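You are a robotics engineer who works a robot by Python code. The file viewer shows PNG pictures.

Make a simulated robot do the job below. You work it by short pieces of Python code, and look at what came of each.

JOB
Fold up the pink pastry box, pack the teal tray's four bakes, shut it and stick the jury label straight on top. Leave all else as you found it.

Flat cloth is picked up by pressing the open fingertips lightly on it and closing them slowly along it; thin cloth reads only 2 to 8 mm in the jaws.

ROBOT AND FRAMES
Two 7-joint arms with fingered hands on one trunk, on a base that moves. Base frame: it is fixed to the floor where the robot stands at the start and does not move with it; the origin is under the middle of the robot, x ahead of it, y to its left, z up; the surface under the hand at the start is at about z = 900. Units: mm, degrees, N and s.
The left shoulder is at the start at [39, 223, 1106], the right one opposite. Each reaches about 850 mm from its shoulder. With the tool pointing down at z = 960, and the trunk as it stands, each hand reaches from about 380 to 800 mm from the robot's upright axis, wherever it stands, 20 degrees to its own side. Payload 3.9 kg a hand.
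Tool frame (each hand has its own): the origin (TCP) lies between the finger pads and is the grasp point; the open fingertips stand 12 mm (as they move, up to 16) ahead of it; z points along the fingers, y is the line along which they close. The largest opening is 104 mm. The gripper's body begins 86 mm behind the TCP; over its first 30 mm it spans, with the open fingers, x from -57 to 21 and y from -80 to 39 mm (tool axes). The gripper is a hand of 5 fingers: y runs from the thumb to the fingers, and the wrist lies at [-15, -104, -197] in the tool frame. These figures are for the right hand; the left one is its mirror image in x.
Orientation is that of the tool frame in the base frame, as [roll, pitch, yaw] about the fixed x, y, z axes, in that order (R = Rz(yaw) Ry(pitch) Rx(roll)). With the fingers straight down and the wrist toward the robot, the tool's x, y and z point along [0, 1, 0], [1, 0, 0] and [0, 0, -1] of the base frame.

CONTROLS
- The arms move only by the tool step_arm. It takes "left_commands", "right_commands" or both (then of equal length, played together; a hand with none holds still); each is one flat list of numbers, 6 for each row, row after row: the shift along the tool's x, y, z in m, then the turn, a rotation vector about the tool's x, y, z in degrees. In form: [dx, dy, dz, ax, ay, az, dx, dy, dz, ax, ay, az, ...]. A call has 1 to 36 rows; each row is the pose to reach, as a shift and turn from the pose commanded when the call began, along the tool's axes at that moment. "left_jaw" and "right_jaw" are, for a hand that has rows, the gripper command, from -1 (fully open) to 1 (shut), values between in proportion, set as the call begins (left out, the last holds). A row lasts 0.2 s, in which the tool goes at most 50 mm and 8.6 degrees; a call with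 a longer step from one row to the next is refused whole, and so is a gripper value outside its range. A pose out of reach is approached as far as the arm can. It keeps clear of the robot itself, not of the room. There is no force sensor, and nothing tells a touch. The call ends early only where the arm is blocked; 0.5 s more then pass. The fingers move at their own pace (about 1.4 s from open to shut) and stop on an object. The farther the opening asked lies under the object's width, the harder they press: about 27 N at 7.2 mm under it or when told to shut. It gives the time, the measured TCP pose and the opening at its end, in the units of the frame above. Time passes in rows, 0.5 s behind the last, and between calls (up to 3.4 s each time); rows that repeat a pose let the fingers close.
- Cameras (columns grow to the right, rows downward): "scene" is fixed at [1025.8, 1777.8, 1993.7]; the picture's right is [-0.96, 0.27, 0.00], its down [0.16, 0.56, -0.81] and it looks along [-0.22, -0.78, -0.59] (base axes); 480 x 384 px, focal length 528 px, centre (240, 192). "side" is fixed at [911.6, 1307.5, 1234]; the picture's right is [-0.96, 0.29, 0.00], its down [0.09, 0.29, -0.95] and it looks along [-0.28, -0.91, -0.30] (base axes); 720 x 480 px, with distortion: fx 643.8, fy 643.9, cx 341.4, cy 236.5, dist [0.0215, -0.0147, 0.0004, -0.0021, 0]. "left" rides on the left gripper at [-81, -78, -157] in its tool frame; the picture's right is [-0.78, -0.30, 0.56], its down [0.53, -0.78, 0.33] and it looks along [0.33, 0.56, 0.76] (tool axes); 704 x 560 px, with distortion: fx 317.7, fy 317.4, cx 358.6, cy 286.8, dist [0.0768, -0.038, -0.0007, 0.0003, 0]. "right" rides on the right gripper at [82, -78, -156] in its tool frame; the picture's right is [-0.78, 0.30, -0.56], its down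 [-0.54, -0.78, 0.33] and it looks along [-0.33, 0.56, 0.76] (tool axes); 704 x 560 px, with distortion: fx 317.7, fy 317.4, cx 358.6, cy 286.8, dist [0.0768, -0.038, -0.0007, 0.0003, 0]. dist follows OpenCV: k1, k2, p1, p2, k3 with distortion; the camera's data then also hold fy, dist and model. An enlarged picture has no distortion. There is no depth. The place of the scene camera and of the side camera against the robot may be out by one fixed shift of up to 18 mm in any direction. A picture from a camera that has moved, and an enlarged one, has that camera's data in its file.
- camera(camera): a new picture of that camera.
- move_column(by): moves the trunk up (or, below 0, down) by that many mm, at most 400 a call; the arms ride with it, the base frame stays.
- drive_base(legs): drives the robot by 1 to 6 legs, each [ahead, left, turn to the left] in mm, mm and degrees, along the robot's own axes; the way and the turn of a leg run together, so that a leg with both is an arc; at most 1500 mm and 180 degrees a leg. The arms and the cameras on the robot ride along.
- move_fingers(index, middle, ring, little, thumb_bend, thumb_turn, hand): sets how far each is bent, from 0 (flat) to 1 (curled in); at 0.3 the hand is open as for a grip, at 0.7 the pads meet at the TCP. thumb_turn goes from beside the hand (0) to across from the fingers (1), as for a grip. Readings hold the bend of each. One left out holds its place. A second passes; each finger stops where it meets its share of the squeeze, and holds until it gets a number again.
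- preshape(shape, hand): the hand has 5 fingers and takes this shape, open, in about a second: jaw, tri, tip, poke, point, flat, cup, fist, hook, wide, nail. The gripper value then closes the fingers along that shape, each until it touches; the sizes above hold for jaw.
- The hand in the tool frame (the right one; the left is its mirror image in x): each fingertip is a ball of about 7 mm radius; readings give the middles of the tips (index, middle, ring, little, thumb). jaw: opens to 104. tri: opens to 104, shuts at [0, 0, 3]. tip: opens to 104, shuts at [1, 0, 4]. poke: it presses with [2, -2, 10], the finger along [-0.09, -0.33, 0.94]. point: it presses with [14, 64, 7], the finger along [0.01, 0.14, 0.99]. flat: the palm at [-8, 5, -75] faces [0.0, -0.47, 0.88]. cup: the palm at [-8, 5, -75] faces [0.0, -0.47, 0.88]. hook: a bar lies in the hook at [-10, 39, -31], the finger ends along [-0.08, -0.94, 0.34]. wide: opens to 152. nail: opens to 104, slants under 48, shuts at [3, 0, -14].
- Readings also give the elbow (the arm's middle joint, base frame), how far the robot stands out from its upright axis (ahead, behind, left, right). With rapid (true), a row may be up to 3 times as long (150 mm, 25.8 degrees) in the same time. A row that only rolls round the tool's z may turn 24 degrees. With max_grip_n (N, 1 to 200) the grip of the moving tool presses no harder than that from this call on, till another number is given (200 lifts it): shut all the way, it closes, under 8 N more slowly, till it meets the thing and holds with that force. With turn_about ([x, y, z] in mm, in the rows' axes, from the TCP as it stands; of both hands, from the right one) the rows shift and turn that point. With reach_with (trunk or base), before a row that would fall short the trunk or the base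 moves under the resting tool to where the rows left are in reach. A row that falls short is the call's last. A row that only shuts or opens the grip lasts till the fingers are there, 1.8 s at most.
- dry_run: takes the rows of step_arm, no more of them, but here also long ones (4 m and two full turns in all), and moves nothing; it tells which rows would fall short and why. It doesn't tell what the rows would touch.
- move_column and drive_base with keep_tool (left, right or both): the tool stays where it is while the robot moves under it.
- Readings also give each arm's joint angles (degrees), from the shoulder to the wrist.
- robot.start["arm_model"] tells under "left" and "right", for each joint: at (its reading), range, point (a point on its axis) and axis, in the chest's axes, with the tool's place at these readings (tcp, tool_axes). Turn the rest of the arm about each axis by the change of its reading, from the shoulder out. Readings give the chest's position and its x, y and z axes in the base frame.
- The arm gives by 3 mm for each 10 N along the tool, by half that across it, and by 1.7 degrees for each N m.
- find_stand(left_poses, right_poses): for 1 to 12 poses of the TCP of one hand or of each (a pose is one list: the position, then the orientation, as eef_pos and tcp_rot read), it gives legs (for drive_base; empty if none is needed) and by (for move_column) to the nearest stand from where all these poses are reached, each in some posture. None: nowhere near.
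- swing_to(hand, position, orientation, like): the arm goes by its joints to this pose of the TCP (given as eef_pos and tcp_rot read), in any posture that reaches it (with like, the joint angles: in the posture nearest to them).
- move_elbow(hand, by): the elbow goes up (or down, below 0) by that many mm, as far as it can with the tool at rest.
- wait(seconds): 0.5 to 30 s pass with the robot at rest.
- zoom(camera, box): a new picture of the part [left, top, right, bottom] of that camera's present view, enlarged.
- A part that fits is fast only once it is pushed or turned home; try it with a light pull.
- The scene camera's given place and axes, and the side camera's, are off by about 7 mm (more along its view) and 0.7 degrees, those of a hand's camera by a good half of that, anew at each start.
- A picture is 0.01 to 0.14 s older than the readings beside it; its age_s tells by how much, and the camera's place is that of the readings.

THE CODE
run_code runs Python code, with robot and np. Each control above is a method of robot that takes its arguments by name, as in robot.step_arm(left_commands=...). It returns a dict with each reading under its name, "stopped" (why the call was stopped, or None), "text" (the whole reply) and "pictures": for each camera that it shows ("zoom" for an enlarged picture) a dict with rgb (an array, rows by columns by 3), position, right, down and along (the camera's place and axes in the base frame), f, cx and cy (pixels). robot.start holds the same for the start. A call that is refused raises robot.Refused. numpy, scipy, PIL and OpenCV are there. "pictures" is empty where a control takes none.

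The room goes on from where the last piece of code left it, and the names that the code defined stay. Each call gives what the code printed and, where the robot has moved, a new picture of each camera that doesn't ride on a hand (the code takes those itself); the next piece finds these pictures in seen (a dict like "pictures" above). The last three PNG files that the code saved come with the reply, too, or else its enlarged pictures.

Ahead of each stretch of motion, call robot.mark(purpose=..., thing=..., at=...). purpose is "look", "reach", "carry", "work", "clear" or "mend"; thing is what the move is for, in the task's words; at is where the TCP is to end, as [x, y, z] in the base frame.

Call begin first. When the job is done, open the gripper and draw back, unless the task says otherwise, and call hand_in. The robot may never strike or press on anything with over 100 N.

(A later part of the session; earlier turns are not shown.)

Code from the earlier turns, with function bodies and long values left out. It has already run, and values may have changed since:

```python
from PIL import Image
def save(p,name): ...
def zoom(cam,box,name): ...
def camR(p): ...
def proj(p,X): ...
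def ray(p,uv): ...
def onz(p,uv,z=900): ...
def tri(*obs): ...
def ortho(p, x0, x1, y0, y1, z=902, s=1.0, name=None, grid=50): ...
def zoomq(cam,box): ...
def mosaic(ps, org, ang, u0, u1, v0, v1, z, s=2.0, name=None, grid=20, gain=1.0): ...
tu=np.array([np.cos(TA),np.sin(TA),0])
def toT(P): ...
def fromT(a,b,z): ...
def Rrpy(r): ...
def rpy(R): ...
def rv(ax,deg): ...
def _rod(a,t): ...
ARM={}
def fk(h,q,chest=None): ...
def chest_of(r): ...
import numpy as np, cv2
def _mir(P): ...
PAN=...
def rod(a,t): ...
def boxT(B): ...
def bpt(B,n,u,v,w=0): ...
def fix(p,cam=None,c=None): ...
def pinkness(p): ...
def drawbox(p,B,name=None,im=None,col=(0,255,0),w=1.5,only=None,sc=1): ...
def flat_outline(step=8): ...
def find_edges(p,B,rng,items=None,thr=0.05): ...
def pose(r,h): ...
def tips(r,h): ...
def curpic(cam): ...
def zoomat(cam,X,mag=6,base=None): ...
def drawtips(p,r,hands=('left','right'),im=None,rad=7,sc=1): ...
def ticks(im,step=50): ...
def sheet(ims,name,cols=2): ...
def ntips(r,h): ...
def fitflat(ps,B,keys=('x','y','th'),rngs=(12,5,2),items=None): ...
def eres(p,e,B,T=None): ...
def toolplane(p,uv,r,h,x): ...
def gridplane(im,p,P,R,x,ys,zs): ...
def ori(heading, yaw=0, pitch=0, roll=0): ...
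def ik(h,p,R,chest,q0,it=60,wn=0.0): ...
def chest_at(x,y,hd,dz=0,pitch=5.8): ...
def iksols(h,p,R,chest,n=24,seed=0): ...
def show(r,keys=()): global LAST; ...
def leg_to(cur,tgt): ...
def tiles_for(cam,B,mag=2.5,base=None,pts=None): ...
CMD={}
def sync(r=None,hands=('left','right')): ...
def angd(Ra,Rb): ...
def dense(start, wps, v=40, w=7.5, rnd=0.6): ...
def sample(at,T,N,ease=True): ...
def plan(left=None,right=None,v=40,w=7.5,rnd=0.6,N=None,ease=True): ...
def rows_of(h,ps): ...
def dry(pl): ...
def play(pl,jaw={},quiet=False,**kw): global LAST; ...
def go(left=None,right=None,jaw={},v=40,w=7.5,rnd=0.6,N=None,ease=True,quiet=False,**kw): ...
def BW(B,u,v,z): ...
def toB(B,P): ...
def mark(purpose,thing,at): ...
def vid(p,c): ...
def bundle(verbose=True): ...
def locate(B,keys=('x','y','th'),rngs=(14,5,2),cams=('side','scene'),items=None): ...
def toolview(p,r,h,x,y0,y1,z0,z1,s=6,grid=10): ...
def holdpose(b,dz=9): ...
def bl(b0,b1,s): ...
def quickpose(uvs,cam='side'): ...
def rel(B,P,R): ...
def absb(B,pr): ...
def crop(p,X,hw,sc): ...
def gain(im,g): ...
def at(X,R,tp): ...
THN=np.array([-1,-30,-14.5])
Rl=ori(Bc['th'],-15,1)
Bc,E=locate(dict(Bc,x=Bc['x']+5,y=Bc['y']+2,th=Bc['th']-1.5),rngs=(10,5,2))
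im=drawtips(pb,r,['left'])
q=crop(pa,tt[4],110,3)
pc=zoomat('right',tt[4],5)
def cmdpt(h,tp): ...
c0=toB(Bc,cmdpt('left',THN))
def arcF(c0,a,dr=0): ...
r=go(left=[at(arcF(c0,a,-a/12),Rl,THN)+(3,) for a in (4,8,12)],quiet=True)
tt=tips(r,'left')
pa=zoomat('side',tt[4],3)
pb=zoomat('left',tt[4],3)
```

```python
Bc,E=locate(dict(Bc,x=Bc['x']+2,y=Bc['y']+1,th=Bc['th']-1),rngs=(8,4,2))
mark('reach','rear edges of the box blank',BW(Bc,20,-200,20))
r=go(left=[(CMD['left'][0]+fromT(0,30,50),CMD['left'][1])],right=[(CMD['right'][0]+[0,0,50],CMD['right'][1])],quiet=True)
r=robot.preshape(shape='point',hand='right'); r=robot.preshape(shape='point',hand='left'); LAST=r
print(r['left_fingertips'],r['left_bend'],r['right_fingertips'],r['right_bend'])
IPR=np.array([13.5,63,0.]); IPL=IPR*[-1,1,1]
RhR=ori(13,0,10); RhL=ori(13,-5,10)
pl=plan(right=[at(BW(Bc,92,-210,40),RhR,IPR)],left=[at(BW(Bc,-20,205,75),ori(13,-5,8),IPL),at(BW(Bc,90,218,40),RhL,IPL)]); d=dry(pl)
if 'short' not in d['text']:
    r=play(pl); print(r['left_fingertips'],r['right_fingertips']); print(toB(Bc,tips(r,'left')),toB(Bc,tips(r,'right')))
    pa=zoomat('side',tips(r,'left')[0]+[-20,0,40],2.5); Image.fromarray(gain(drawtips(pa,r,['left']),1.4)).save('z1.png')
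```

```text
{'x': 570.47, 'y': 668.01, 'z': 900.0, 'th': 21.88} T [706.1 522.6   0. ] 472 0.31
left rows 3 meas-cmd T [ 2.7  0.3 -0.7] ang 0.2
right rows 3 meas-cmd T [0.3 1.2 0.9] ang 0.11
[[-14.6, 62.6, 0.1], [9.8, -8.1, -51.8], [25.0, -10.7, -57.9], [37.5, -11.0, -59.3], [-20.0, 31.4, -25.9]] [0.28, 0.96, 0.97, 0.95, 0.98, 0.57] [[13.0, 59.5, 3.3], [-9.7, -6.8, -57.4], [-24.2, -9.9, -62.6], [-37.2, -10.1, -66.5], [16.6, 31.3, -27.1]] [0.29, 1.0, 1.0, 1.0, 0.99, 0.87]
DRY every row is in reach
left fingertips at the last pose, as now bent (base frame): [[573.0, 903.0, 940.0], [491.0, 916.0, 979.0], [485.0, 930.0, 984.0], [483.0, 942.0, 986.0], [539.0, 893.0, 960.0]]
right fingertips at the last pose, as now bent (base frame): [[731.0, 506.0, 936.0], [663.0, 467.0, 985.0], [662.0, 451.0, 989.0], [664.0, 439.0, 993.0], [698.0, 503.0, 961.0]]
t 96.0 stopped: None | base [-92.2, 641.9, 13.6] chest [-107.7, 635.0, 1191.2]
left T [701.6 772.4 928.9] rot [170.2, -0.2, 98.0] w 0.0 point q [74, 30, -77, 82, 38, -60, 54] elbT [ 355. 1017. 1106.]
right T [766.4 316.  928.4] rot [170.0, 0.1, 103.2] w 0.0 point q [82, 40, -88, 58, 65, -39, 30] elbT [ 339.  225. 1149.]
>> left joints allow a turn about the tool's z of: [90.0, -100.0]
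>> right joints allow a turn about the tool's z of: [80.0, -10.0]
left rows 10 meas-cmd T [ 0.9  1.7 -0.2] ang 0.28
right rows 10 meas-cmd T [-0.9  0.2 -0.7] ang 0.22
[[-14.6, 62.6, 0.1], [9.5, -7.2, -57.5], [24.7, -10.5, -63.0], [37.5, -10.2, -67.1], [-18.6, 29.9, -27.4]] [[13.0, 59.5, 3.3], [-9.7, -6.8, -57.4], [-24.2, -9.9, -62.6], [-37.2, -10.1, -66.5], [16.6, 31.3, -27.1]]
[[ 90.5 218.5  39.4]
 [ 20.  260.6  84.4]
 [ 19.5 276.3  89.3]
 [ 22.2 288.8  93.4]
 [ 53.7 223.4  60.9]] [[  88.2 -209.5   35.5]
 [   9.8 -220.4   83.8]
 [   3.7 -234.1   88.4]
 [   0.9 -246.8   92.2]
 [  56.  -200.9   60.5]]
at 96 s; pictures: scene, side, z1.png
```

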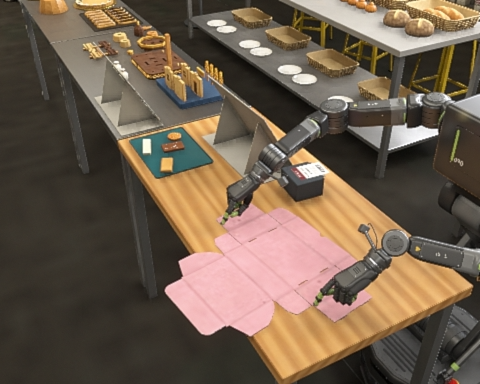

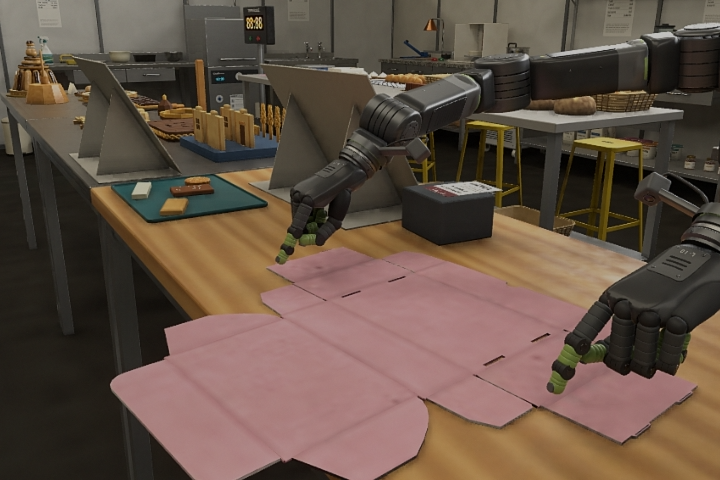

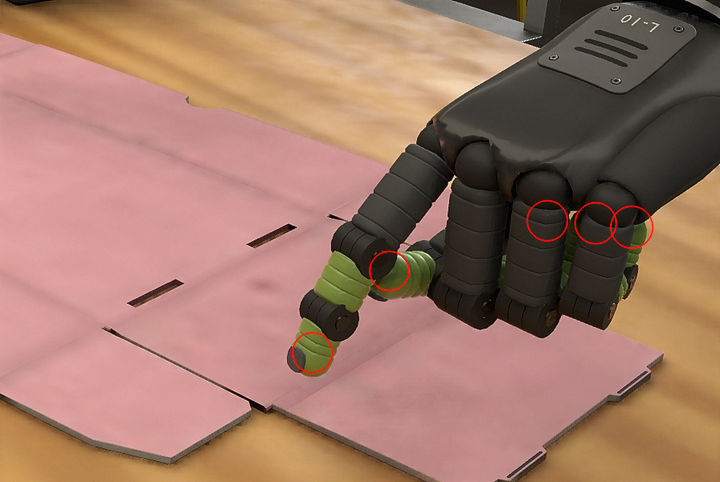

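```python
IPR=np.array([13.5,62,1.5]); IPL=IPR*[-1,1,1]
r=go(right=[at(BW(Bc,91,-208,16),RhR,IPR)+(20,),at(BW(Bc,90,-207,7),RhR,IPR)+(6,)],left=[at(BW(Bc,88,216,16),RhL,IPL)+(20,),at(BW(Bc,87,216,7),RhL,IPL)+(6,)],quiet=True)
print(r['left_fingertips'][0],r['right_fingertips'][0])
ims=[]
for h in ('left','right'):
    pa=zoomat('side',tips(r,h)[0],6); ims.append(gain(drawbox(pa,Bc,im=drawtips(pa,r,[h])),1.4))
sheet(ims,'z1.png')
```

```text
left rows 4 meas-cmd T [ 0.3 -0.1 -2. ] ang 0.3
right rows 4 meas-cmd T [ 0.4 -0.8  0.2] ang 0.25
[-14.6, 62.6, 0.1] [13.3, 59.1, 1.8]
at 97 s; pictures: scene, side, z1.png
```

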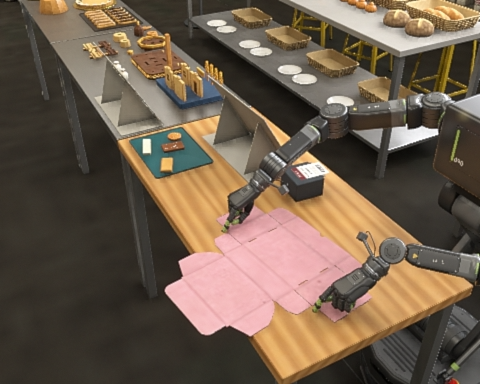

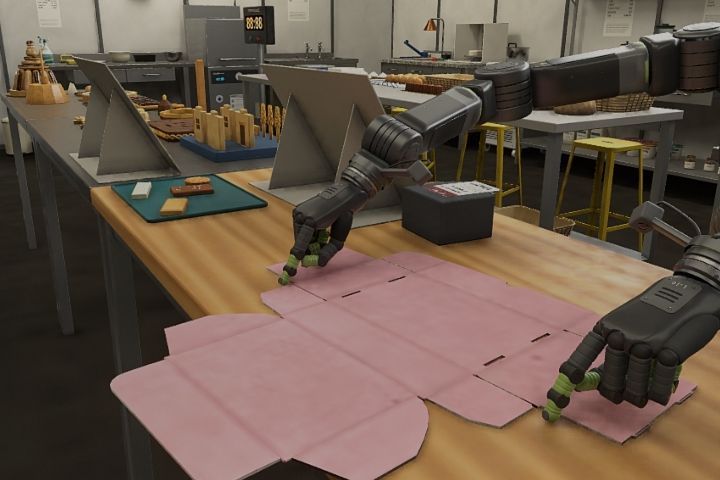

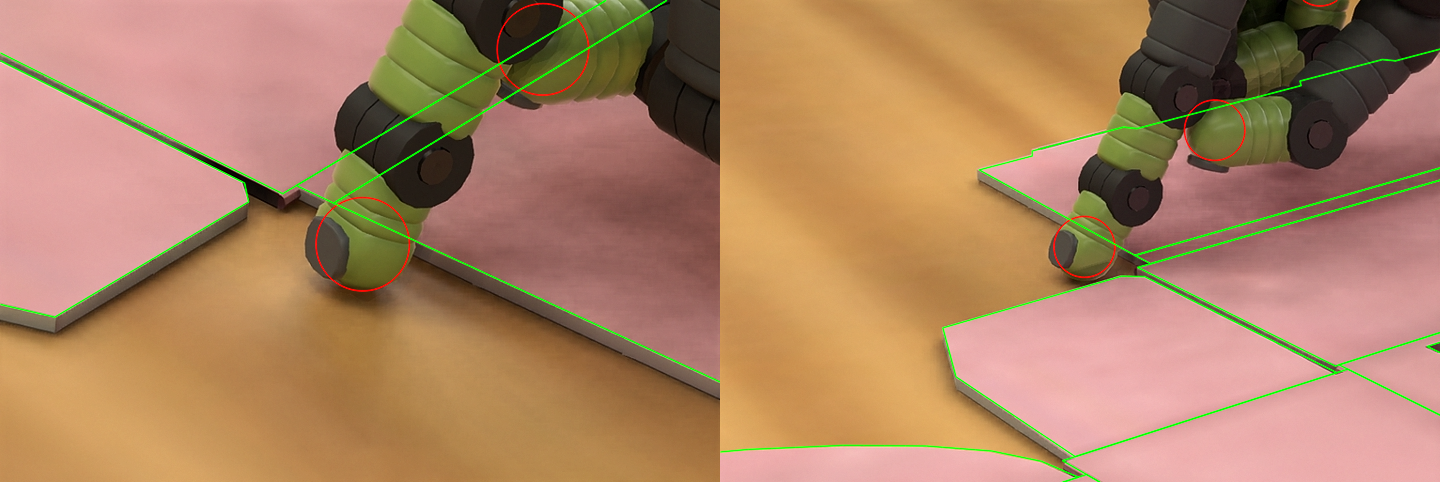

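```python
def BT(tu_,tv_,th): c=fromT(tu_,tv_,0); return dict(x=c[0],y=c[1],z=900.,th=th)
seq=[Bc,BT(671,607,Bc['th']),BT(613,630,17.4),BT(555,646,13)]
mark('carry','pink pastry box blank',at(BW(BT(360,750,13),84,-201,7),RhR,IPR)[0])
pl=plan(right=[at(BW(b,84,-201,7),RhR,IPR)+(8 if i==0 else 22,) for i,b in enumerate(seq)],left=[at(BW(b,82,216,8.2),RhL,IPL)+(8 if i==0 else 22,) for i,b in enumerate(seq)])
r=play(pl)
Bc,E=locate(seq[-1],rngs=(12,5,2))
print(toB(Bc,tips(r,'left'))[0],toB(Bc,tips(r,'right'))[0])
drawbox(curpic('scene'),Bc,'o1.png',sc=2);
```

```text
t 100.8 stopped: None | base [-92.2, 641.9, 13.6] chest [-109.5, 634.2, 1190.8]
left T [577.4 882.  898.9] rot [170.1, -0.1, 98.1] w 0.0 point q [64, 58, -77, 112, 32, -57, 61] elbT [ 240. 1132. 1104.]
right T [576.6 430.6 897.9] rot [170.0, 0.2, 103.2] w 0.0 point q [73, 55, -89, 114, 29, -62, 75] elbT [ 274.  166. 1128.]
>> left joints allow a turn about the tool's z of: [200.0, -130.0]
>> right joints allow a turn about the tool's z of: [120.0, -40.0]
left rows 14 meas-cmd T [ 0.3  1.2 -0. ] ang 0.17
right rows 14 meas-cmd T [-1.1 -0.9  0.2] ang 0.28
{'x': 544.02, 'y': 753.78, 'z': 900.0, 'th': 43.89} T [699.6 612.1   0. ] 5 0.1
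[ 75.2 246.5   9.5] [-138.5 -112.6    9. ]
at 101 s; pictures: scene, side, o1.png
```

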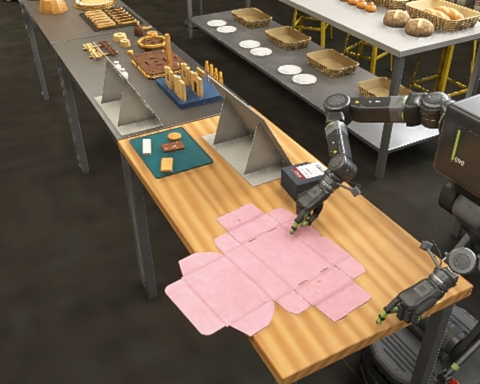

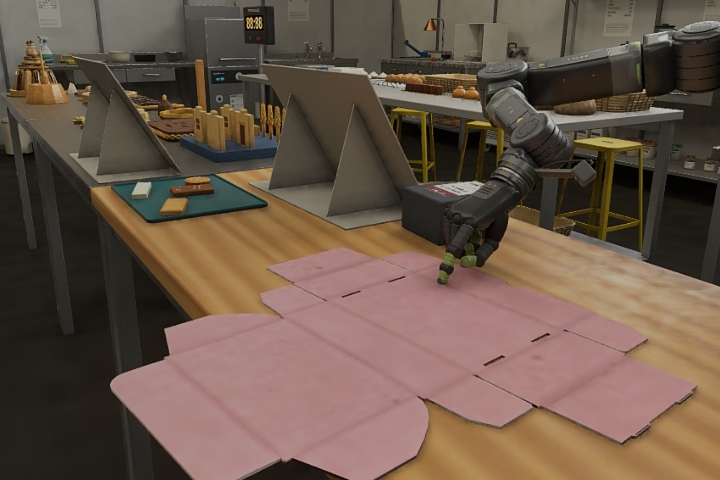

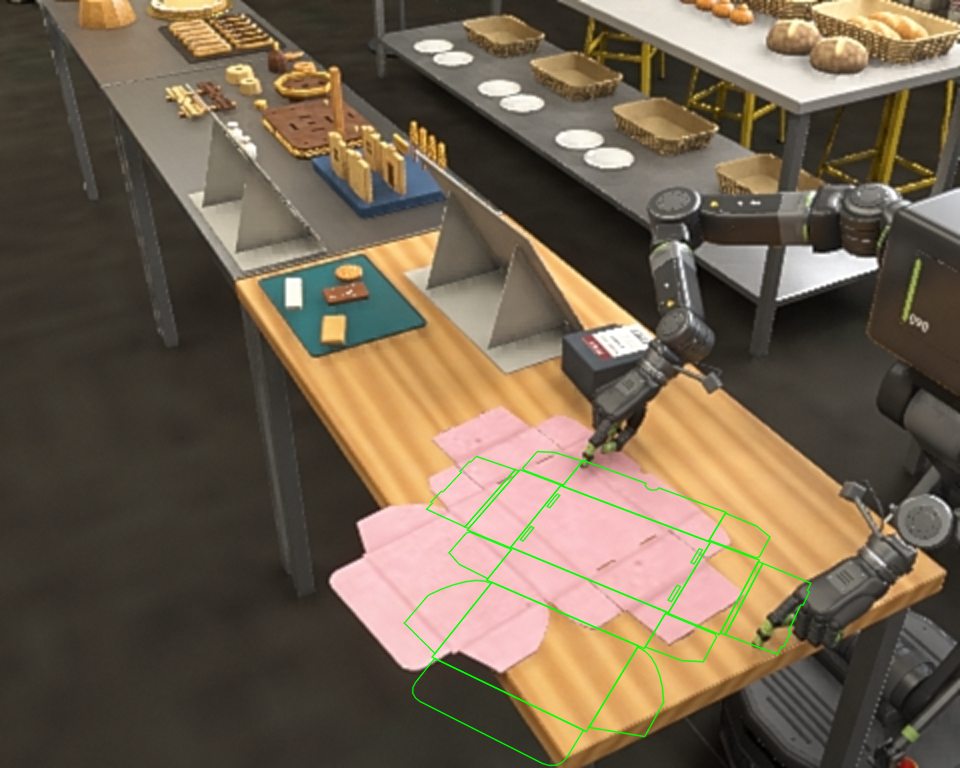

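```python
Bc,E=locate(dict(x=570.47,y=668.01,z=900.,th=21.88),rngs=(6,3,2))
mark('mend','edges of the box blank',BW(Bc,-100,-175,10))
r=go(left=[(CMD['left'][0]+[0,0,45],CMD['left'][1])],right=[(CMD['right'][0]+[0,0,45],CMD['right'][1])],quiet=True)
r=robot.preshape(shape='nail',hand='right'); r=robot.preshape(shape='nail',hand='left'); LAST=r
THL=np.array([-1,-30,-15.]); THR=THL*[-1,1,1]; INL=np.array([-1,28,-14.]); INR=INL*[-1,1,1]
RR=ori(Bc['th'],80,3); RL=ori(Bc['th'],-5,-7)
pl=plan(right=[at(BW(Bc,-102,-207,50),RR,THR)],left=[at(BW(Bc,92,228,40),RL,INL)]); d=dry(pl)
if 'short' not in d['text']:
    r=play(pl,jaw={'left':0.15,'right':0.15}); print(r['left_fingertips'],r['right_fingertips']); print(toB(Bc,tips(r,'left')),toB(Bc,tips(r,'right')))
    pa=zoomat('side',tips(r,'left')[0]+[-15,0,15],4); Image.fromarray(gain(drawtips(pa,r,['left']),1.4)).save('z1.png')
    sheet([gain(toolview(pa,r,'left',x,-65,65,-60,5,s=6,grid=10),1.8) for x in (7,)],'z3.png')
```

```text
{'x': 570.51, 'y': 668.04, 'z': 900.0, 'th': 21.89} T [706.2 522.6   0. ] 496 0.36
left rows 2 meas-cmd T [ 0.8 -0.  -1.2] ang 0.25
right rows 2 meas-cmd T [-0.1 -0.9 -0.1] ang 0.3
DRY every row is in reach
left fingertips at the last pose, as now bent (base frame): [[597.0, 923.0, 919.0], [542.0, 915.0, 977.0], [534.0, 930.0, 986.0], [531.0, 941.0, 993.0], [486.0, 889.0, 935.0]]
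right fingertips at the last pose, as now bent (base frame): [[536.0, 525.0, 937.0], [558.0, 464.0, 983.0], [574.0, 464.0, 992.0], [587.0, 464.0, 998.0], [560.0, 410.0, 932.0]]
t 108.5 stopped: None | base [-92.2, 641.9, 13.6] chest [-106.8, 634.5, 1191.6]
left T [732.9 758.7 929. ] rot [-173.0, -0.1, 106.9] w 43.6 nail q [80, 13, -75, 50, 54, -69, 42] elbT [ 391.  926. 1132.]
right T [640.4 331.7 936.3] rot [177.0, -0.1, -168.3] w 44.2 nail q [82, 37, -79, 37, 121, -87, -92] elbT [ 348.  240. 1152.]
>> left joints allow a turn about the tool's z of: [50.0, -40.0]
>> right joints allow a turn about the tool's z of: [220.0, -10.0]
left rows 14 meas-cmd T [ 0.5 -2.4 -0.5] ang 0.1
right rows 14 meas-cmd T [ 1.5 -1.3 -0.3] ang 0.22
[[-1.4, 29.6, -14.3], [8.7, -3.9, -47.6], [25.5, -7.3, -56.1], [37.2, -7.8, -62.0], [-1.0, -30.2, -14.3]] [[0.8, 28.7, -13.8], [-9.4, -3.6, -47.5], [-24.4, -6.9, -55.1], [-36.0, -8.1, -61.9], [1.0, -30.0, -15.3]]
[[ 93.7 225.   39.6]
 [ 65.5 237.6  76.7]
 [ 64.7 254.5  85.6]
 [ 65.9 266.1  91.6]
 [ 34.6 230.6  46.9]] [[ -90.3 -150.8   51.6]
 [ -86.2 -186.1   83.5]
 [ -72.1 -192.3   90.9]
 [ -60.9 -195.9   97.6]
 [-100.8 -208.5   50. ]]
at 109 s; pictures: scene, side, z1.png, z3.png
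```

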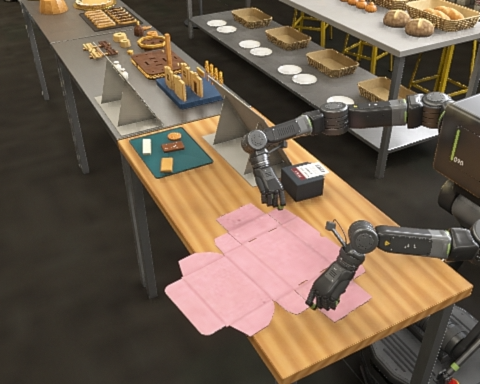

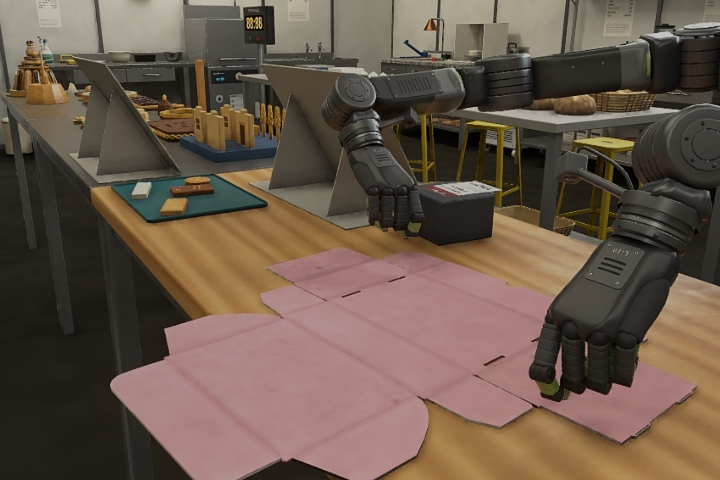

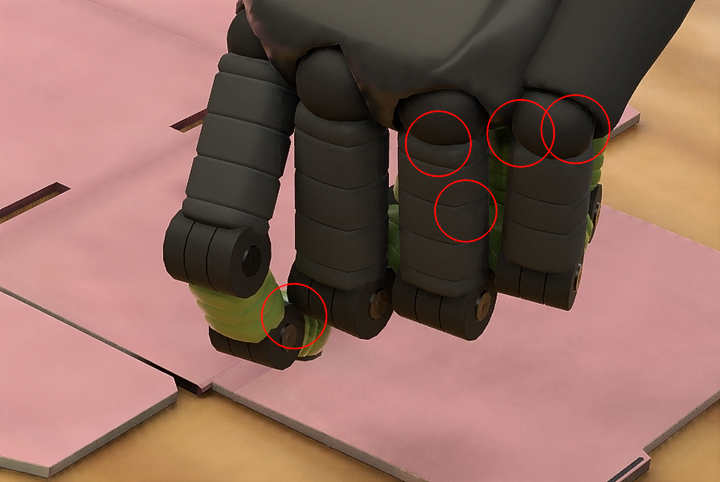

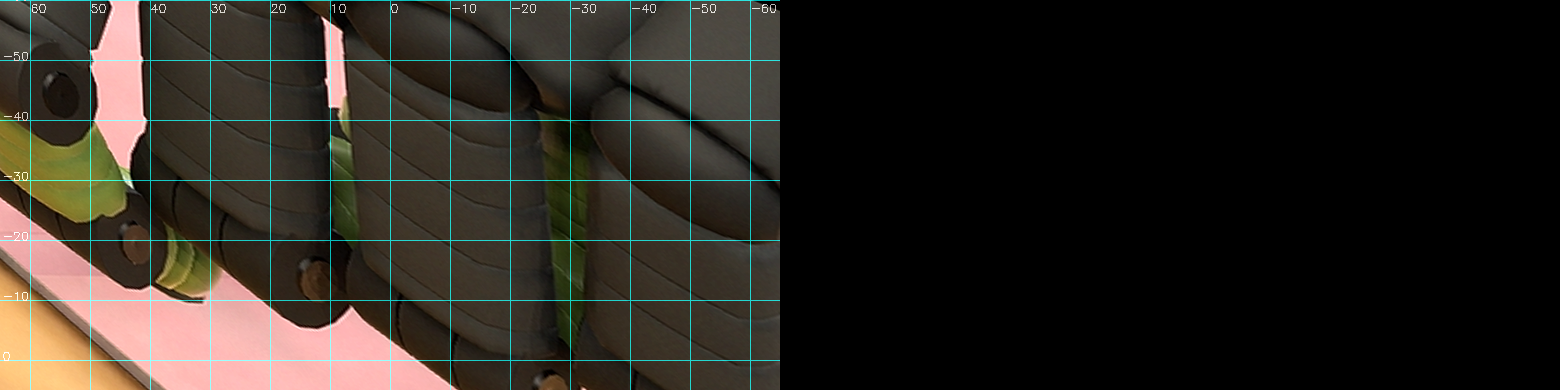

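```python
INL=np.array([-1.2,29,-14.2]); INR=INL*[-1,1,1]
def hooks(b,gap=0,zl=6.8,zr=6.8):
    return at(BW(b,82+gap,228,zl),ori(b['th'],-5,-7),INL), at(BW(b,-102,-201-gap,zr),ori(b['th'],81,6.5),THR)
B3=BT(470,750,13)
def hk(s,**k): return hooks(bl(Bc,B3,s),**k)
l1,r1=hooks(Bc,6,16,16); l2,r2=hooks(Bc,5); l3,r3=hk(0); l4,r4=hk(0.16)
pl=plan(left=[l1+(20,),l2+(6,)],right=[r1+(20,),r2+(6,)]); dry(pl)
r=play(pl,quiet=True); print(toB(Bc,tips(r,'left'))[[0,4]],toB(Bc,tips(r,'right'))[[0,4]])
mark('carry','pink pastry box blank',hk(1)[1][0])
r=go(left=[l3+(6,),l4+(15,)],right=[r3+(6,),r4+(15,)])
Bm=bl(Bc,B3,0.16); drawbox(curpic('side'),Bm,'o1.png',sc=1.5);
```

```text
DRY every row is in reach
left fingertips at the last pose, as now bent (base frame): [[566.0, 912.0, 906.0], [536.0, 913.0, 943.0], [529.0, 928.0, 953.0], [526.0, 940.0, 959.0], [510.0, 895.0, 915.0]]
right fingertips at the last pose, as now bent (base frame): [[540.0, 496.0, 912.0], [558.0, 463.0, 941.0], [574.0, 463.0, 949.0], [585.0, 463.0, 956.0], [553.0, 439.0, 907.0]]
left rows 5 meas-cmd T [-0.4  0.1  0.4] ang 0.1
right rows 5 meas-cmd T [ 0.9  0.3 -0.2] ang 0.24
[[ 87.2 227.9   7.2]
 [ 28.1 233.4  14.4]] [[ -91.7 -148.1   12. ]
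 [-101.1 -205.8    7. ]]
t 111.8 stopped: None | base [-92.2, 641.9, 13.6] chest [-107.6, 635.2, 1192.3]
left T [688.9 795.  896.9] rot [-173.3, 0.0, 105.4] w 44.2 nail q [75, 25, -76, 68, 52, -69, 47] elbT [ 368.  991. 1110.]
right T [595.6 378.9 895.7] rot [173.7, 0.0, -168.2] w 44.6 nail q [75, 46, -80, 60, 124, -74, -84] elbT [ 311.  202. 1123.]
>> left joints allow a turn about the tool's z of: [70.0, -70.0]
>> right joints allow a turn about the tool's z of: [240.0, -60.0]
left rows 7 meas-cmd T [-0.6 -0.6  0.7] ang 0.31
right rows 7 meas-cmd T [0.4 1.  0.4] ang 0.39
at 112 s; pictures: scene, side, o1.png
```

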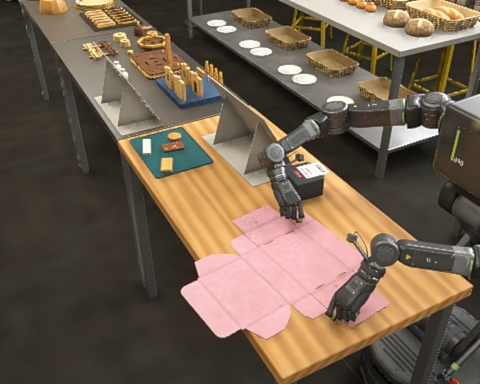

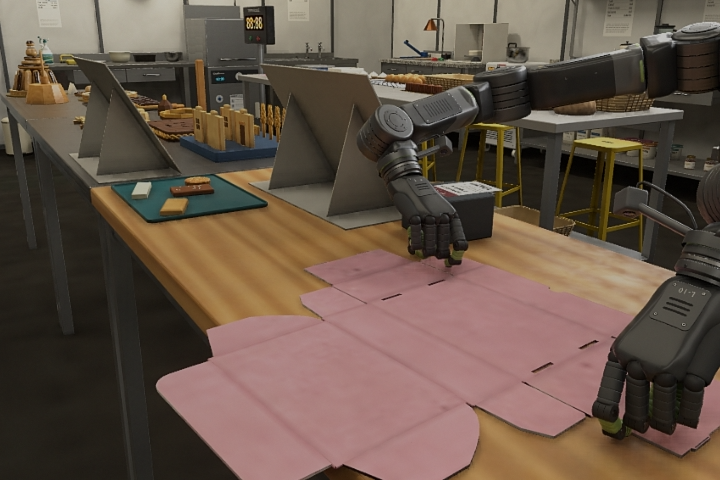

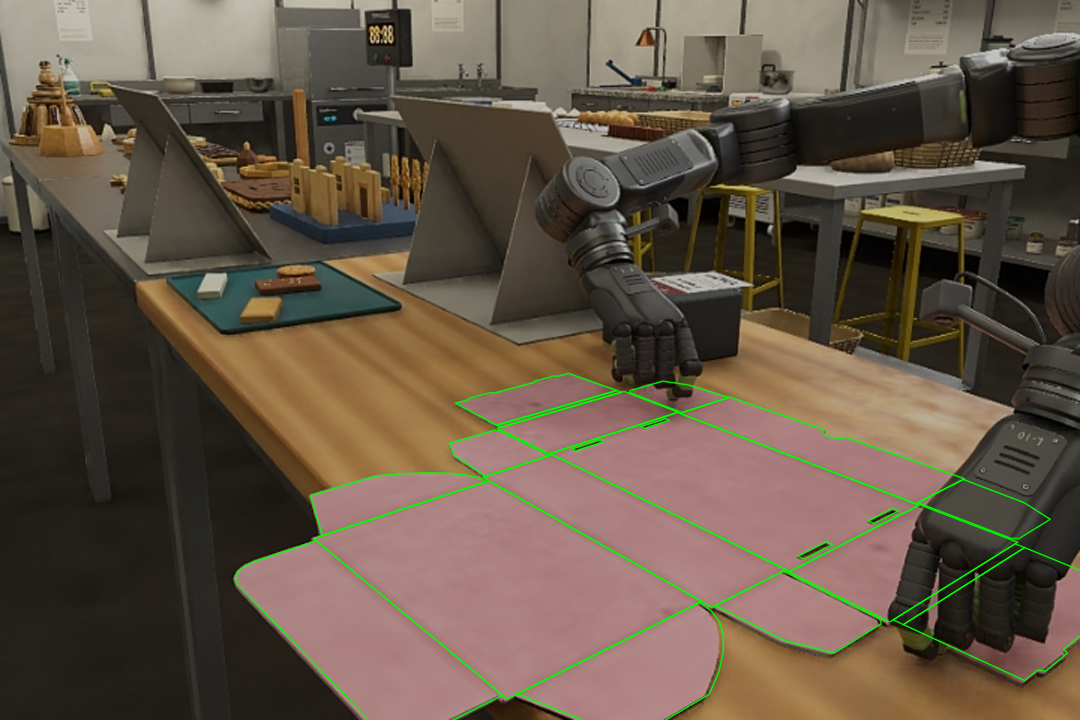

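```python
Ls=[];Rs=[]
for s in np.linspace(0.16,1,13)[1:]:
    b=bl(Bc,B3,s); k=np.clip((s-0.55)/0.15,0,1)
    Ls.append(at(BW(b,82+1.5*k,228,6.8-4.5*k),ori(b['th'],-5,-7-4*k),INL)+(25,)); Rs.append(hooks(b)[1]+(25,))
pl=plan(left=Ls,right=Rs); d=dry(pl)
if 'short' not in d['text']:
    r=play(pl)
    Bc,E=locate(B3,rngs=(12,5,2)); drawbox(curpic('scene'),Bc,'o1.png',sc=2)
```

```text
DRY every row is in reach
left fingertips at the last pose, as now bent (base frame): [[319.0, 1078.0, 902.0], [292.0, 1084.0, 941.0], [289.0, 1100.0, 950.0], [287.0, 1112.0, 956.0], [262.0, 1070.0, 914.0]]
right fingertips at the last pose, as now bent (base frame): [[231.0, 676.0, 912.0], [244.0, 640.0, 941.0], [260.0, 638.0, 949.0], [271.0, 637.0, 956.0], [235.0, 618.0, 907.0]]
t 115.6 stopped: None | base [-92.2, 641.9, 13.6] chest [-110.7, 636.4, 1190.6]
left T [521.9 982.9 893.8] rot [-169.0, 0.0, 98.2] w 43.3 nail q [66, 68, -73, 105, 64, -64, 35] elbT [ 203. 1164. 1135.]
right T [373.7 580.5 896.5] rot [173.7, 0.0, -176.1] w 45.2 nail q [76, 54, -95, 128, 77, -39, -8] elbT [ 277.  170. 1133.]
>> left joints allow a turn about the tool's z of: [170.0, -160.0]
>> right joints allow a turn about the tool's z of: [140.0, -200.0]
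left rows 14 meas-cmd T [-0.7  1.  -0.1] ang 0.2
right rows 14 meas-cmd T [-0.3  0.6  1.2] ang 0.22
{'x': 291.63, 'y': 839.6, 'z': 900.0, 'th': 13.59} T [473.  752.5   0. ] 379 0.3
at 116 s; pictures: scene, side, o1.png
```

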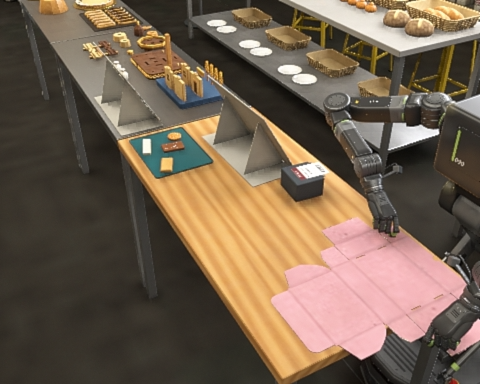

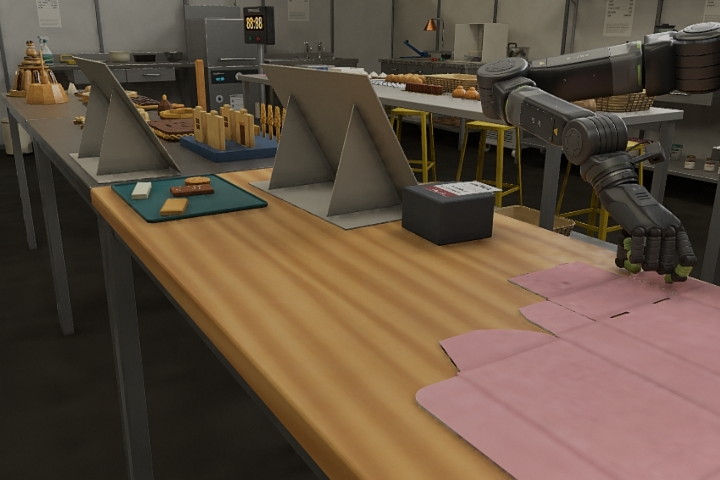

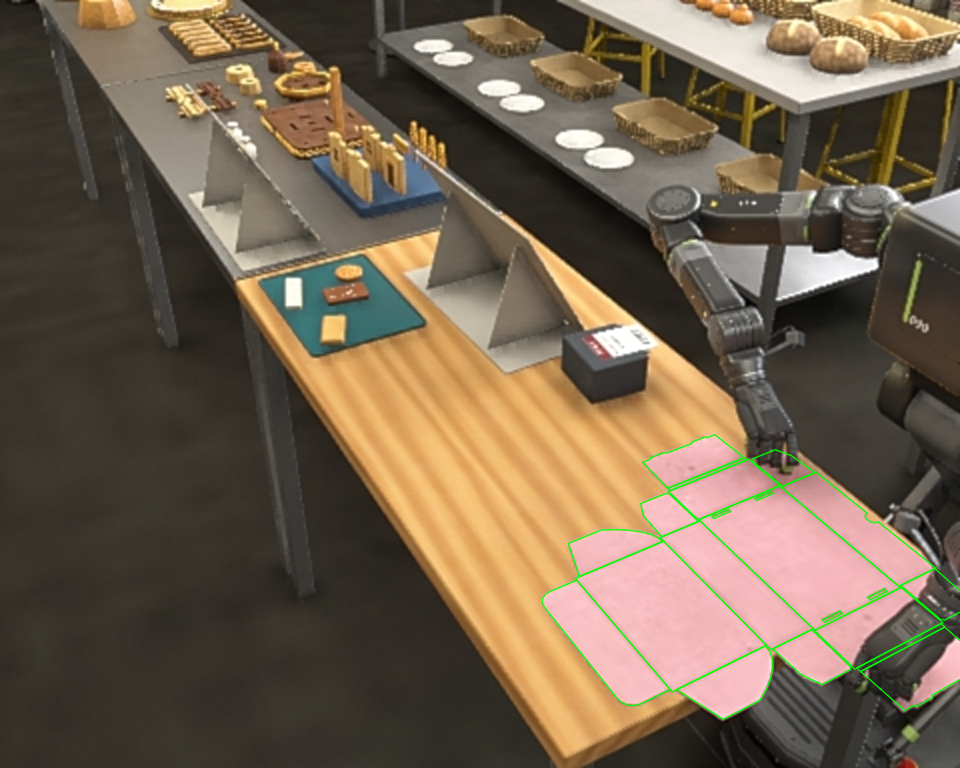

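```python
lib4=r'''
def _cap(a,b,ra,rb,n=None):
    a,b=np.array(a,float),np.array(b,float); n=n or max(2,int(np.linalg.norm(b-a)/5)+1)
    return [tuple(a+(b-a)*s)+(ra+(rb-ra)*s,) for s in np.linspace(0,1,n)]
def _chain(P,rs):
    out=[]
    for i in range(len(P)-1): out+=_cap(P[i],P[i+1],rs[i],rs[i+1])
    return out
FOPEN={'index':[(6,31,-81),(6,43,-37),(6,52,-12),(6,58.5,3.3)],'middle':[(-11,37,-82),(-11,61,-41),(-11,63,-14),(-11,59,3.4)],
 'ring':[(-27,27,-81),(-28,52,-43),(-28,59,-16),(-28,59.7,0.3)],'little':[(-42,16,-81),(-43,35,-49),(-43,46,-31),(-43,57,-19.4)],'thumb':[(0,-32,-88),(0,-42,-53),(0,-52,-19),(0,-59.5,1.9)]}
FCURL={'index':[(6,31,-81),(6,26,-35),(6,0,-29),(5.5,-14.8,-43)],'middle':[(-11,37,-82),(-10,30,-35),(-10,4,-30),(-9.5,-3.5,-47.5)],
 'ring':[(-27,27,-81),(-26,22,-36),(-25,-3,-37),(-25,-7,-55.5)],'little':[(-42,16,-81),(-39,15,-44),(-37,-5,-46),(-36.5,-8,-62)]}
FNAIL={'index':[(6,31,-81),(2,55,-44),(1,43,-19.5),(1.2,29,-14.2)],'thumb':[(0,-32,-88),(0,-47,-55),(0,-52,-20),(1,-30,-15)]}
def _rotf(P,ytip):
    P=np.array(P,float); d=P[-1]-P[0]; L=np.hypot(d[1],d[2]); a0=np.arctan2(d[1],d[2]); a=np.arcsin(np.clip((ytip-P[0,1])/L,-1,1))-a0
    Q=P-P[0]; return np.stack([Q[:,0],Q[:,1]*np.cos(a)+Q[:,2]*np.sin(a),-Q[:,1]*np.sin(a)+Q[:,2]*np.cos(a)],1)+P[0]
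def handmodel(h,shape='jaw',w=104,fingers=None):
    F={}
    for n in FOPEN:
        y=(w/2+7.3)*(-1 if n=='thumb' else 1)
        if shape=='jaw' or (shape=='tip' and n in('index','thumb')) or (shape=='tri' and n in('index','middle','thumb')): F[n]=_rotf(FOPEN[n],y)
        elif shape=='nail' and n in FNAIL: F[n]=FNAIL[n]
        elif shape=='scoop' and n=='thumb': F[n]=FNAIL[n]
        else: F[n]=FCURL[n]
    if fingers: F.update(fingers)
    S={n:_chain(P,[14,11,9.5,7.8] if n=='thumb' else [9.5,9,8.3,7.3]) for n,P in F.items()}
    S['palm']=sum([_cap((x,24-(8 if x<-35 else 0),-86),(x*0.7-5,-45,-122),13,17,8) for x in (6,-10,-25,-41)],[])+_cap((0,0,-88),(0,-30,-95),13,15)
    S['wrist']=_cap((-15,-55,-132),(-15,-75,-158),33,38,4)+[(-15,-104,-197,52)]
    S['cam']=[(87,-86,-168,25)]+_cap((20,-75,-155),(80,-85,-168),9,9,5)
    S={k:np.array(v) for k,v in S.items()}
    if h=='left':
        for k in S: S[k][:,0]*=-1
    return S
def polydist(Q,poly):
    P=np.array(poly,float); A=P; Bq=np.roll(P,-1,0); d=Bq-A
    t=np.clip(((Q[:,None,:]-A)*d).sum(-1)/(d*d).sum(-1),0,1); dist=np.linalg.norm(Q[:,None,:]-(A+t[...,None]*d),axis=-1).min(1)
    x,y=Q[:,0:1],Q[:,1:2]; cond=(A[:,1]>y)!=(Bq[:,1]>y)
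    with np.errstate(divide='ignore',invalid='ignore'): xi=A[:,0]+(y-A[:,1])*d[:,0]/d[:,1]
    inside=(cond&(x<xi)).sum(1)%2==1
    return np.where(inside,0,dist)
def tabledist(W):
    t=toT(W); d=np.stack([np.maximum(310-t[:,0],t[:,0]-950),np.maximum(-385-t[:,1],t[:,1]-880),np.maximum(855-t[:,2],t[:,2]-900)],1)
    return np.linalg.norm(np.maximum(d,0),axis=1)+np.minimum(d.max(1),0)
def clear(S,PR,B,lim=8,T=None):
    P,R=PR[:2]; T=T or boxT(B); out={}
    names=list(S); allS=np.vstack([S[k] for k in names]); idx=np.cumsum([0]+[len(S[k]) for k in names]); W=allS[:,:3]@R.T+P
    def put(n,d):
        for i,k in enumerate(names):
            m=d[idx[i]:idx[i+1]].min()
            if m<lim: out[k+'/'+n]=round(float(m),1)
    for n,(Rp,tp) in T.items():
        L=(W-tp)@Rp; put(n,np.hypot(polydist(L[:,:2],PAN[n][3]),L[:,2])-1.5-allS[:,3])
    put('table',tabledist(W)-allS[:,3])
    return out
def hh(Sa,Pa,Sb,Pb):
    best=(1e9,)
    for ka,a in Sa.items():
        A=a[:,:3]@Pa[1].T+Pa[0]
        for kb,b in Sb.items():
            d=(np.linalg.norm(A[:,None]-(b[:,:3]@Pb[1].T+Pb[0]),axis=-1)-a[:,3:4]-b[:,3]).min()
            if d<best[0]: best=(round(float(d),1),ka,kb)
    return best
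def render(B,hands,view=(-0.6,0.5,0.6),s=1.1,ctr=(0,0,70),size=(520,460),table=True):
    v=np.array(view,float); v/=np.linalg.norm(v); rt=np.cross([0,0,1],v) if abs(v[2])<0.99 else np.array([0,-1.,0]); rt/=np.linalg.norm(rt); up=np.cross(v,rt)
    im=np.full((size[1],size[0],3),255,np.uint8); zb=np.full(im.shape[:2],-1e9)
    def pr(W):
        q=toB(B,W)-ctr; return np.stack([size[0]/2+s*(q@rt),size[1]/2-s*(q@up),q@v],-1)
    def poly(W,col):
        q=pr(W); m=np.zeros(im.shape[:2],np.uint8); cv2.fillPoly(m,[np.round(q[:,:2]).astype(np.int32)],1); e=np.zeros_like(m); cv2.polylines(e,[np.round(q[:,:2]).astype(np.int32)],True,1)
        c=np.linalg.lstsq(np.c_[q[:,:2],np.ones(len(q))],q[:,2],rcond=1e-4)[0]; yy,xx=np.nonzero(m|e); z=np.clip(c[0]*xx+c[1]*yy+c[2],q[:,2].min(),q[:,2].max()); k=z>zb[yy,xx]
        zb[yy[k],xx[k]]=z[k]; im[yy[k],xx[k]]=np.where(e[yy[k],xx[k],None]>0,[60,0,30],col)
    if table: poly(np.array([fromT(a,b,899) for a,b in ((310,880),(950,880),(950,-385),(310,-385))]),[225,200,150])
    for n,(R,t) in boxT(B).items():
        sh=0.6+0.4*abs(R[:,2]@np.array([0.3,0.5,0.8])); poly(np.array([(a,b,0) for a,b in PAN[n][3]])@R.T+t,[int(255*sh),int(180*sh),int(190*sh)])
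    for S,PR in hands:
        for k,a in S.items():
            col=np.array({'thumb':(60,200,60),'index':(60,120,255),'cam':(255,120,0)}.get(k,(150,150,150)))
            for q,rad in zip(pr(a[:,:3]@PR[1].T+PR[0]),a[:,3]):
                rr=rad*s; x0,x1,y0,y1=max(int(q[0]-rr),0),min(int(q[0]+rr)+1,size[0]),max(int(q[1]-rr),0),min(int(q[1]+rr)+1,size[1])
                if x1<=x0 or y1<=y0: continue
                yy,xx=np.mgrid[y0:y1,x0:x1]; d2=rr*rr-(xx-q[0])**2-(yy-q[1])**2; z=q[2]+np.sqrt(np.maximum(d2,0))/s; k2=(d2>0)&(z>zb[y0:y1,x0:x1])
                zb[y0:y1,x0:x1][k2]=z[k2]; im[y0:y1,x0:x1][k2]=(col*(0.5+0.5*np.sqrt(np.maximum(d2,0))[k2,None]/rr)).astype(np.uint8)
    return im
def Ryz(B,y,z):
    z=np.array(z,float); z/=np.linalg.norm(z); y=np.array(y,float); y-=z*(y@z); y/=np.linalg.norm(y)
    return rv([0,0,1],B['th'])@np.array([np.cross(y,z),y,z]).T
def track(h,poses,ch,q0,pr=True):
    q=np.array(q0,float); out=[]; rng=ARM[h]['rng']; cur=fk(h,q,ch)[:2]
    for P in poses:
        atf,T=dense(cur,[P[:2]],40,8,0); n=max(1,int(T)+1)
        for i in range(1,n+1): q,e,pts=ik(h,*atf(T*i/n),ch,q)
        cur=P[:2]; out.append((q.copy(),e,pts))
        if pr: print(q.round().astype(int).tolist(),'err',round(e*300,1),'margin',round(np.minimum(q-rng[:,0],rng[:,1]-q).min()),'elb',toT(pts[3]).round(),'wr',toT(pts[5]).round())
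    return out
'''
open('collib.py','w').write(lib4); exec(lib4)
Bp=BT(360,752,13); rb=fromT(-58,646,0); chp=chest_at(rb[0]-18,rb[1]-4,13.4,80,5)
def forkB(B,th,lag,beta,r_=135,vv=150,w=50):
    t=np.radians(th); e=np.array([np.cos(t),0,np.sin(t)]); n=np.array([-np.sin(t),0,np.cos(t)])
    t2=np.radians(th+lag); e2=np.array([np.cos(t2),0,np.sin(t2)]); n2=np.array([-np.sin(t2),0,np.cos(t2)])
    b=np.radians(beta); R=Ryz(B,-n2,np.array([0,-np.cos(b),0])+e2*np.sin(b))
    X=np.array([79.4,vv,1.5])+e*r_-n*9
    return at(BW(B,*X),R,[11,w/2+7.3,5])
for lag0 in (0,25,45):
    print('lag',lag0)
    ps=[forkB(Bp,th,lag0*(1-th/60),b) for th,b in ((110,-20),(90,-20),(60,-10),(30,10),(0,25))]
    s=iksols('left',*ps[0],chp,16); s=[k for k in s if k[1][5]<0 and k[1][1]<75]
    track('left',ps,chp,s[0][1])
```

```text
lag 0
[-2, 52, 10, 110, 124, -42, -4] err 0.0 margin 34 elb [ -44. 1126.  986.] wr [ 251. 1093. 1046.]
[22, 64, -13, 103, 120, -43, 23] err 0.0 margin 41 elb [  20. 1161. 1054.] wr [ 312. 1093. 1102.]
[50, 54, -32, 78, 115, -62, 49] err 0.0 margin 49 elb [ 114. 1127. 1057.] wr [ 412. 1102. 1109.]
[56, 46, -40, 61, 116, -65, 75] err 0.0 margin 48 elb [ 156. 1094. 1051.] wr [ 459. 1101. 1060.]
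[62, 40, -49, 50, 111, -68, 103] err 0.0 margin 47 elb [ 184. 1070. 1056.] wr [ 485. 1084. 1029.]
lag 25
[15, 32, 22, 111, 91, -78, 35] err 0.0 margin 33 elb [  25. 1048.  921.] wr [ 266. 1093. 1099.]
[28, 37, 11, 100, 88, -82, 46] err 0.0 margin 33 elb [  82. 1067.  957.] wr [ 329. 1093. 1130.]
[42, 34, 1, 78, 87, -85, 54] err 0.0 margin 30 elb [ 141. 1050.  983.] wr [ 412. 1102. 1109.]
[43, 28, 2, 65, 86, -78, 67] err 0.0 margin 37 elb [ 154. 1023.  972.] wr [ 440. 1101. 1036.]
[39, 25, 1, 62, 82, -71, 84] err 0.0 margin 44 elb [ 143. 1008.  953.] wr [ 436. 1084.  979.]
lag 45
[19, 46, 11, 108, 96, -77, 52] err 0.0 margin 36 elb [  34. 1107.  975.] wr [ 291. 1093. 1135.]
[33, 46, 0, 97, 95, -80, 54] err 0.0 margin 35 elb [  86. 1104.  996.] wr [ 347. 1093. 1149.]
[43, 39, -6, 78, 94, -79, 54] err 0.0 margin 36 elb [ 132. 1073.  997.] wr [ 412. 1102. 1109.]
[39, 31, -3, 66, 97, -70, 55] err 0.0 margin 45 elb [ 136. 1037.  967.] wr [ 428. 1100. 1013.]
[34, 25, 1, 60, 98, -61, 57] err 0.0 margin 48 elb [ 122. 1007.  937.] wr [ 415. 1084.  926.]
at 116 s; pictures: none, as the robot has not moved
```

```python
RR=ori(Bc['th'],5,-7)
mark('reach','rear edge of the right side panel',at(BW(Bc,82,-228,6.8),RR,INR)[0])
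p0,R0=CMD['right']
pl=plan(right=[(p0+fromT(0,-6,35),R0),at(BW(Bc,92,-228,40),RR,INR),at(BW(Bc,89,-228,16),RR,INR)+(20,),at(BW(Bc,87,-228,6.8),RR,INR)+(6,),at(BW(Bc,82,-228,6.8),RR,INR)+(6,)],rnd=0.4); d=dry(pl)
if 'short' not in d['text']:
    r=play(pl); print(toB(Bc,tips(r,'left'))[[0,4]],toB(Bc,tips(r,'right'))[[0,4]])
    sheet([drawbox(p,Bc,im=drawtips(p,r,[h])) for h in ('left','right') for p in [zoomat(h,tips(r,h)[0],3)]],'z1.png')
```

```text
DRY every row is in reach
right fingertips at the last pose, as now bent (base frame): [[425.0, 637.0, 906.0], [401.0, 618.0, 943.0], [404.0, 602.0, 952.0], [408.0, 592.0, 959.0], [370.0, 618.0, 915.0]]
t 119.3 stopped: None | base [-92.2, 641.9, 13.6] chest [-110.2, 635.6, 1189.8]
left T [522.5 982.8 894.2] rot [-169.0, 0.0, 98.2] w 43.3 nail q [66, 67, -73, 105, 64, -64, 35] elbT [ 203. 1160. 1136.]
right T [527.7 521.5 895.6] rot [-173.2, 0.1, 108.6] w 45.4 nail q [78, 42, -89, 111, 50, -74, 70] elbT [ 331.  220. 1129.]
>> right joints allow a turn about the tool's z of: [120.0, -210.0]
right rows 17 meas-cmd T [ 0.6  0.4 -0.6] ang 0.22
[[ 82.6 226.1   1.5]
 [ 24.9 231.3  14. ]] [[  82.4 -227.8    6.9]
 [  24.4 -232.9   14.3]]
at 119 s; pictures: scene, side, z1.png
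```

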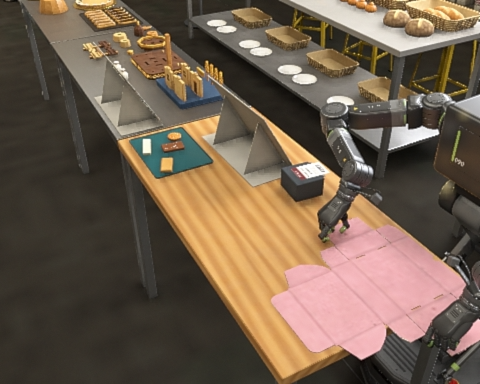

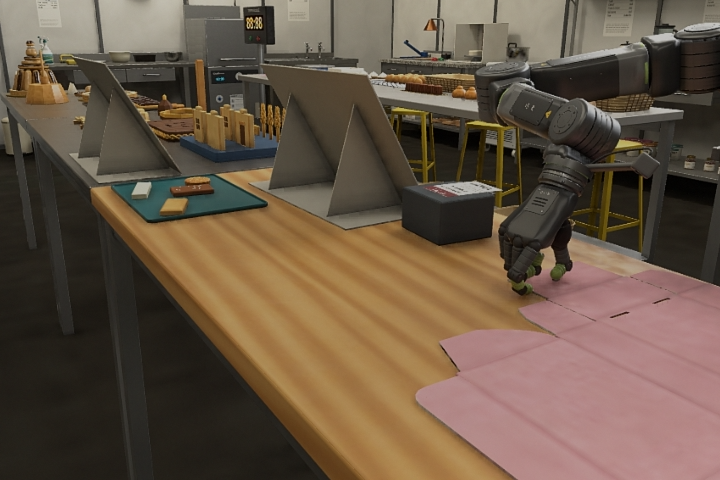

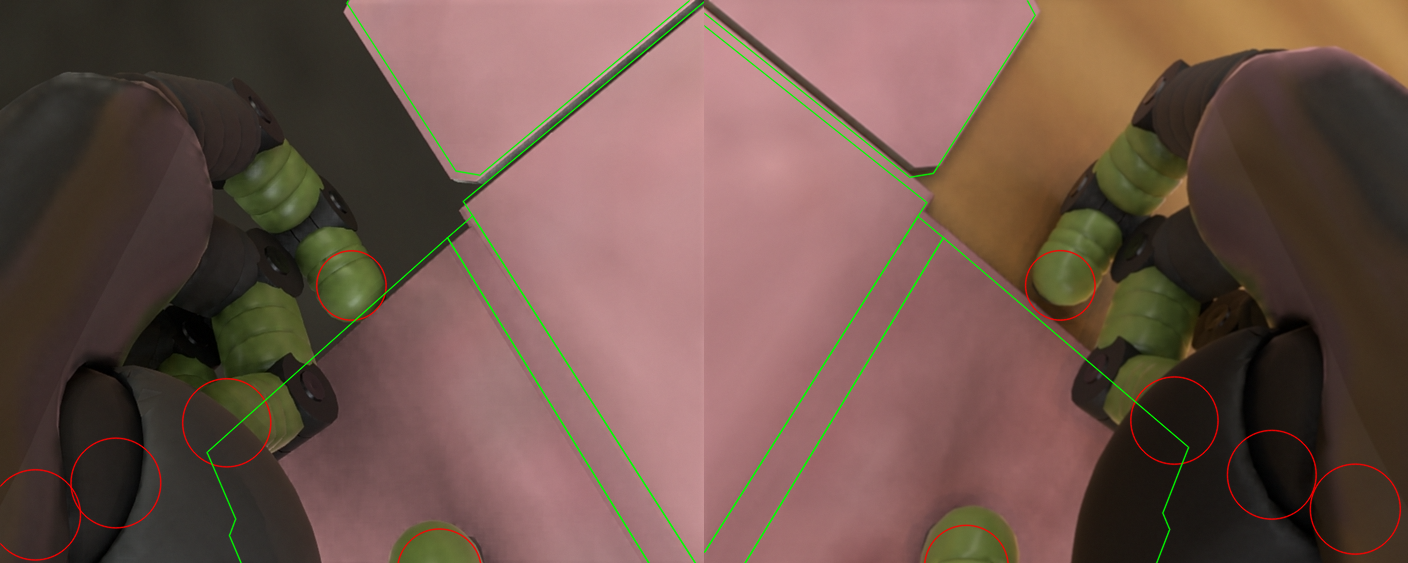

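```python
def ride(fn,**k):
    old={h:pose(LAST,h) for h in CMD}; r=fn(**k); show(r)
    for h in CMD:
        (p0,R0),(p1,R1)=old[h],pose(r,h); D=R1@R0.T; CMD[h]=(p1+D@(CMD[h][0]-p0),D@CMD[h][1])
    return r
mark('carry','pink pastry box blank',CMD['right'][0]-116*tu)
r=ride(robot.drive_base,legs=[[-116.,0.,0.]])
Bc,E=locate(BT(358,752,13.5),rngs=(12,5,2),cams=('side','scene','left','right')); drawbox(curpic('scene'),Bc,'o1.png',sc=2);
```

```text
t 124.2 stopped: None | base [-199.0, 615.9, 13.6] chest [-219.4, 610.8, 1190.3]
left T [410.3 981.3 893.1] rot [-169.0, 0.0, 98.2] w 43.3 nail q [66, 67, -73, 105, 64, -64, 35] elbT [  91. 1163. 1133.]
right T [415.  520.2 897.2] rot [-173.1, 0.1, 108.8] w 44.8 nail q [78, 42, -89, 112, 50, -74, 70] elbT [ 219.  217. 1132.]
{'x': 183.25, 'y': 812.59, 'z': 900.0, 'th': 13.85} T [361.3 750.5   0. ] 369 0.51
at 124 s; pictures: scene, side, o1.png
```

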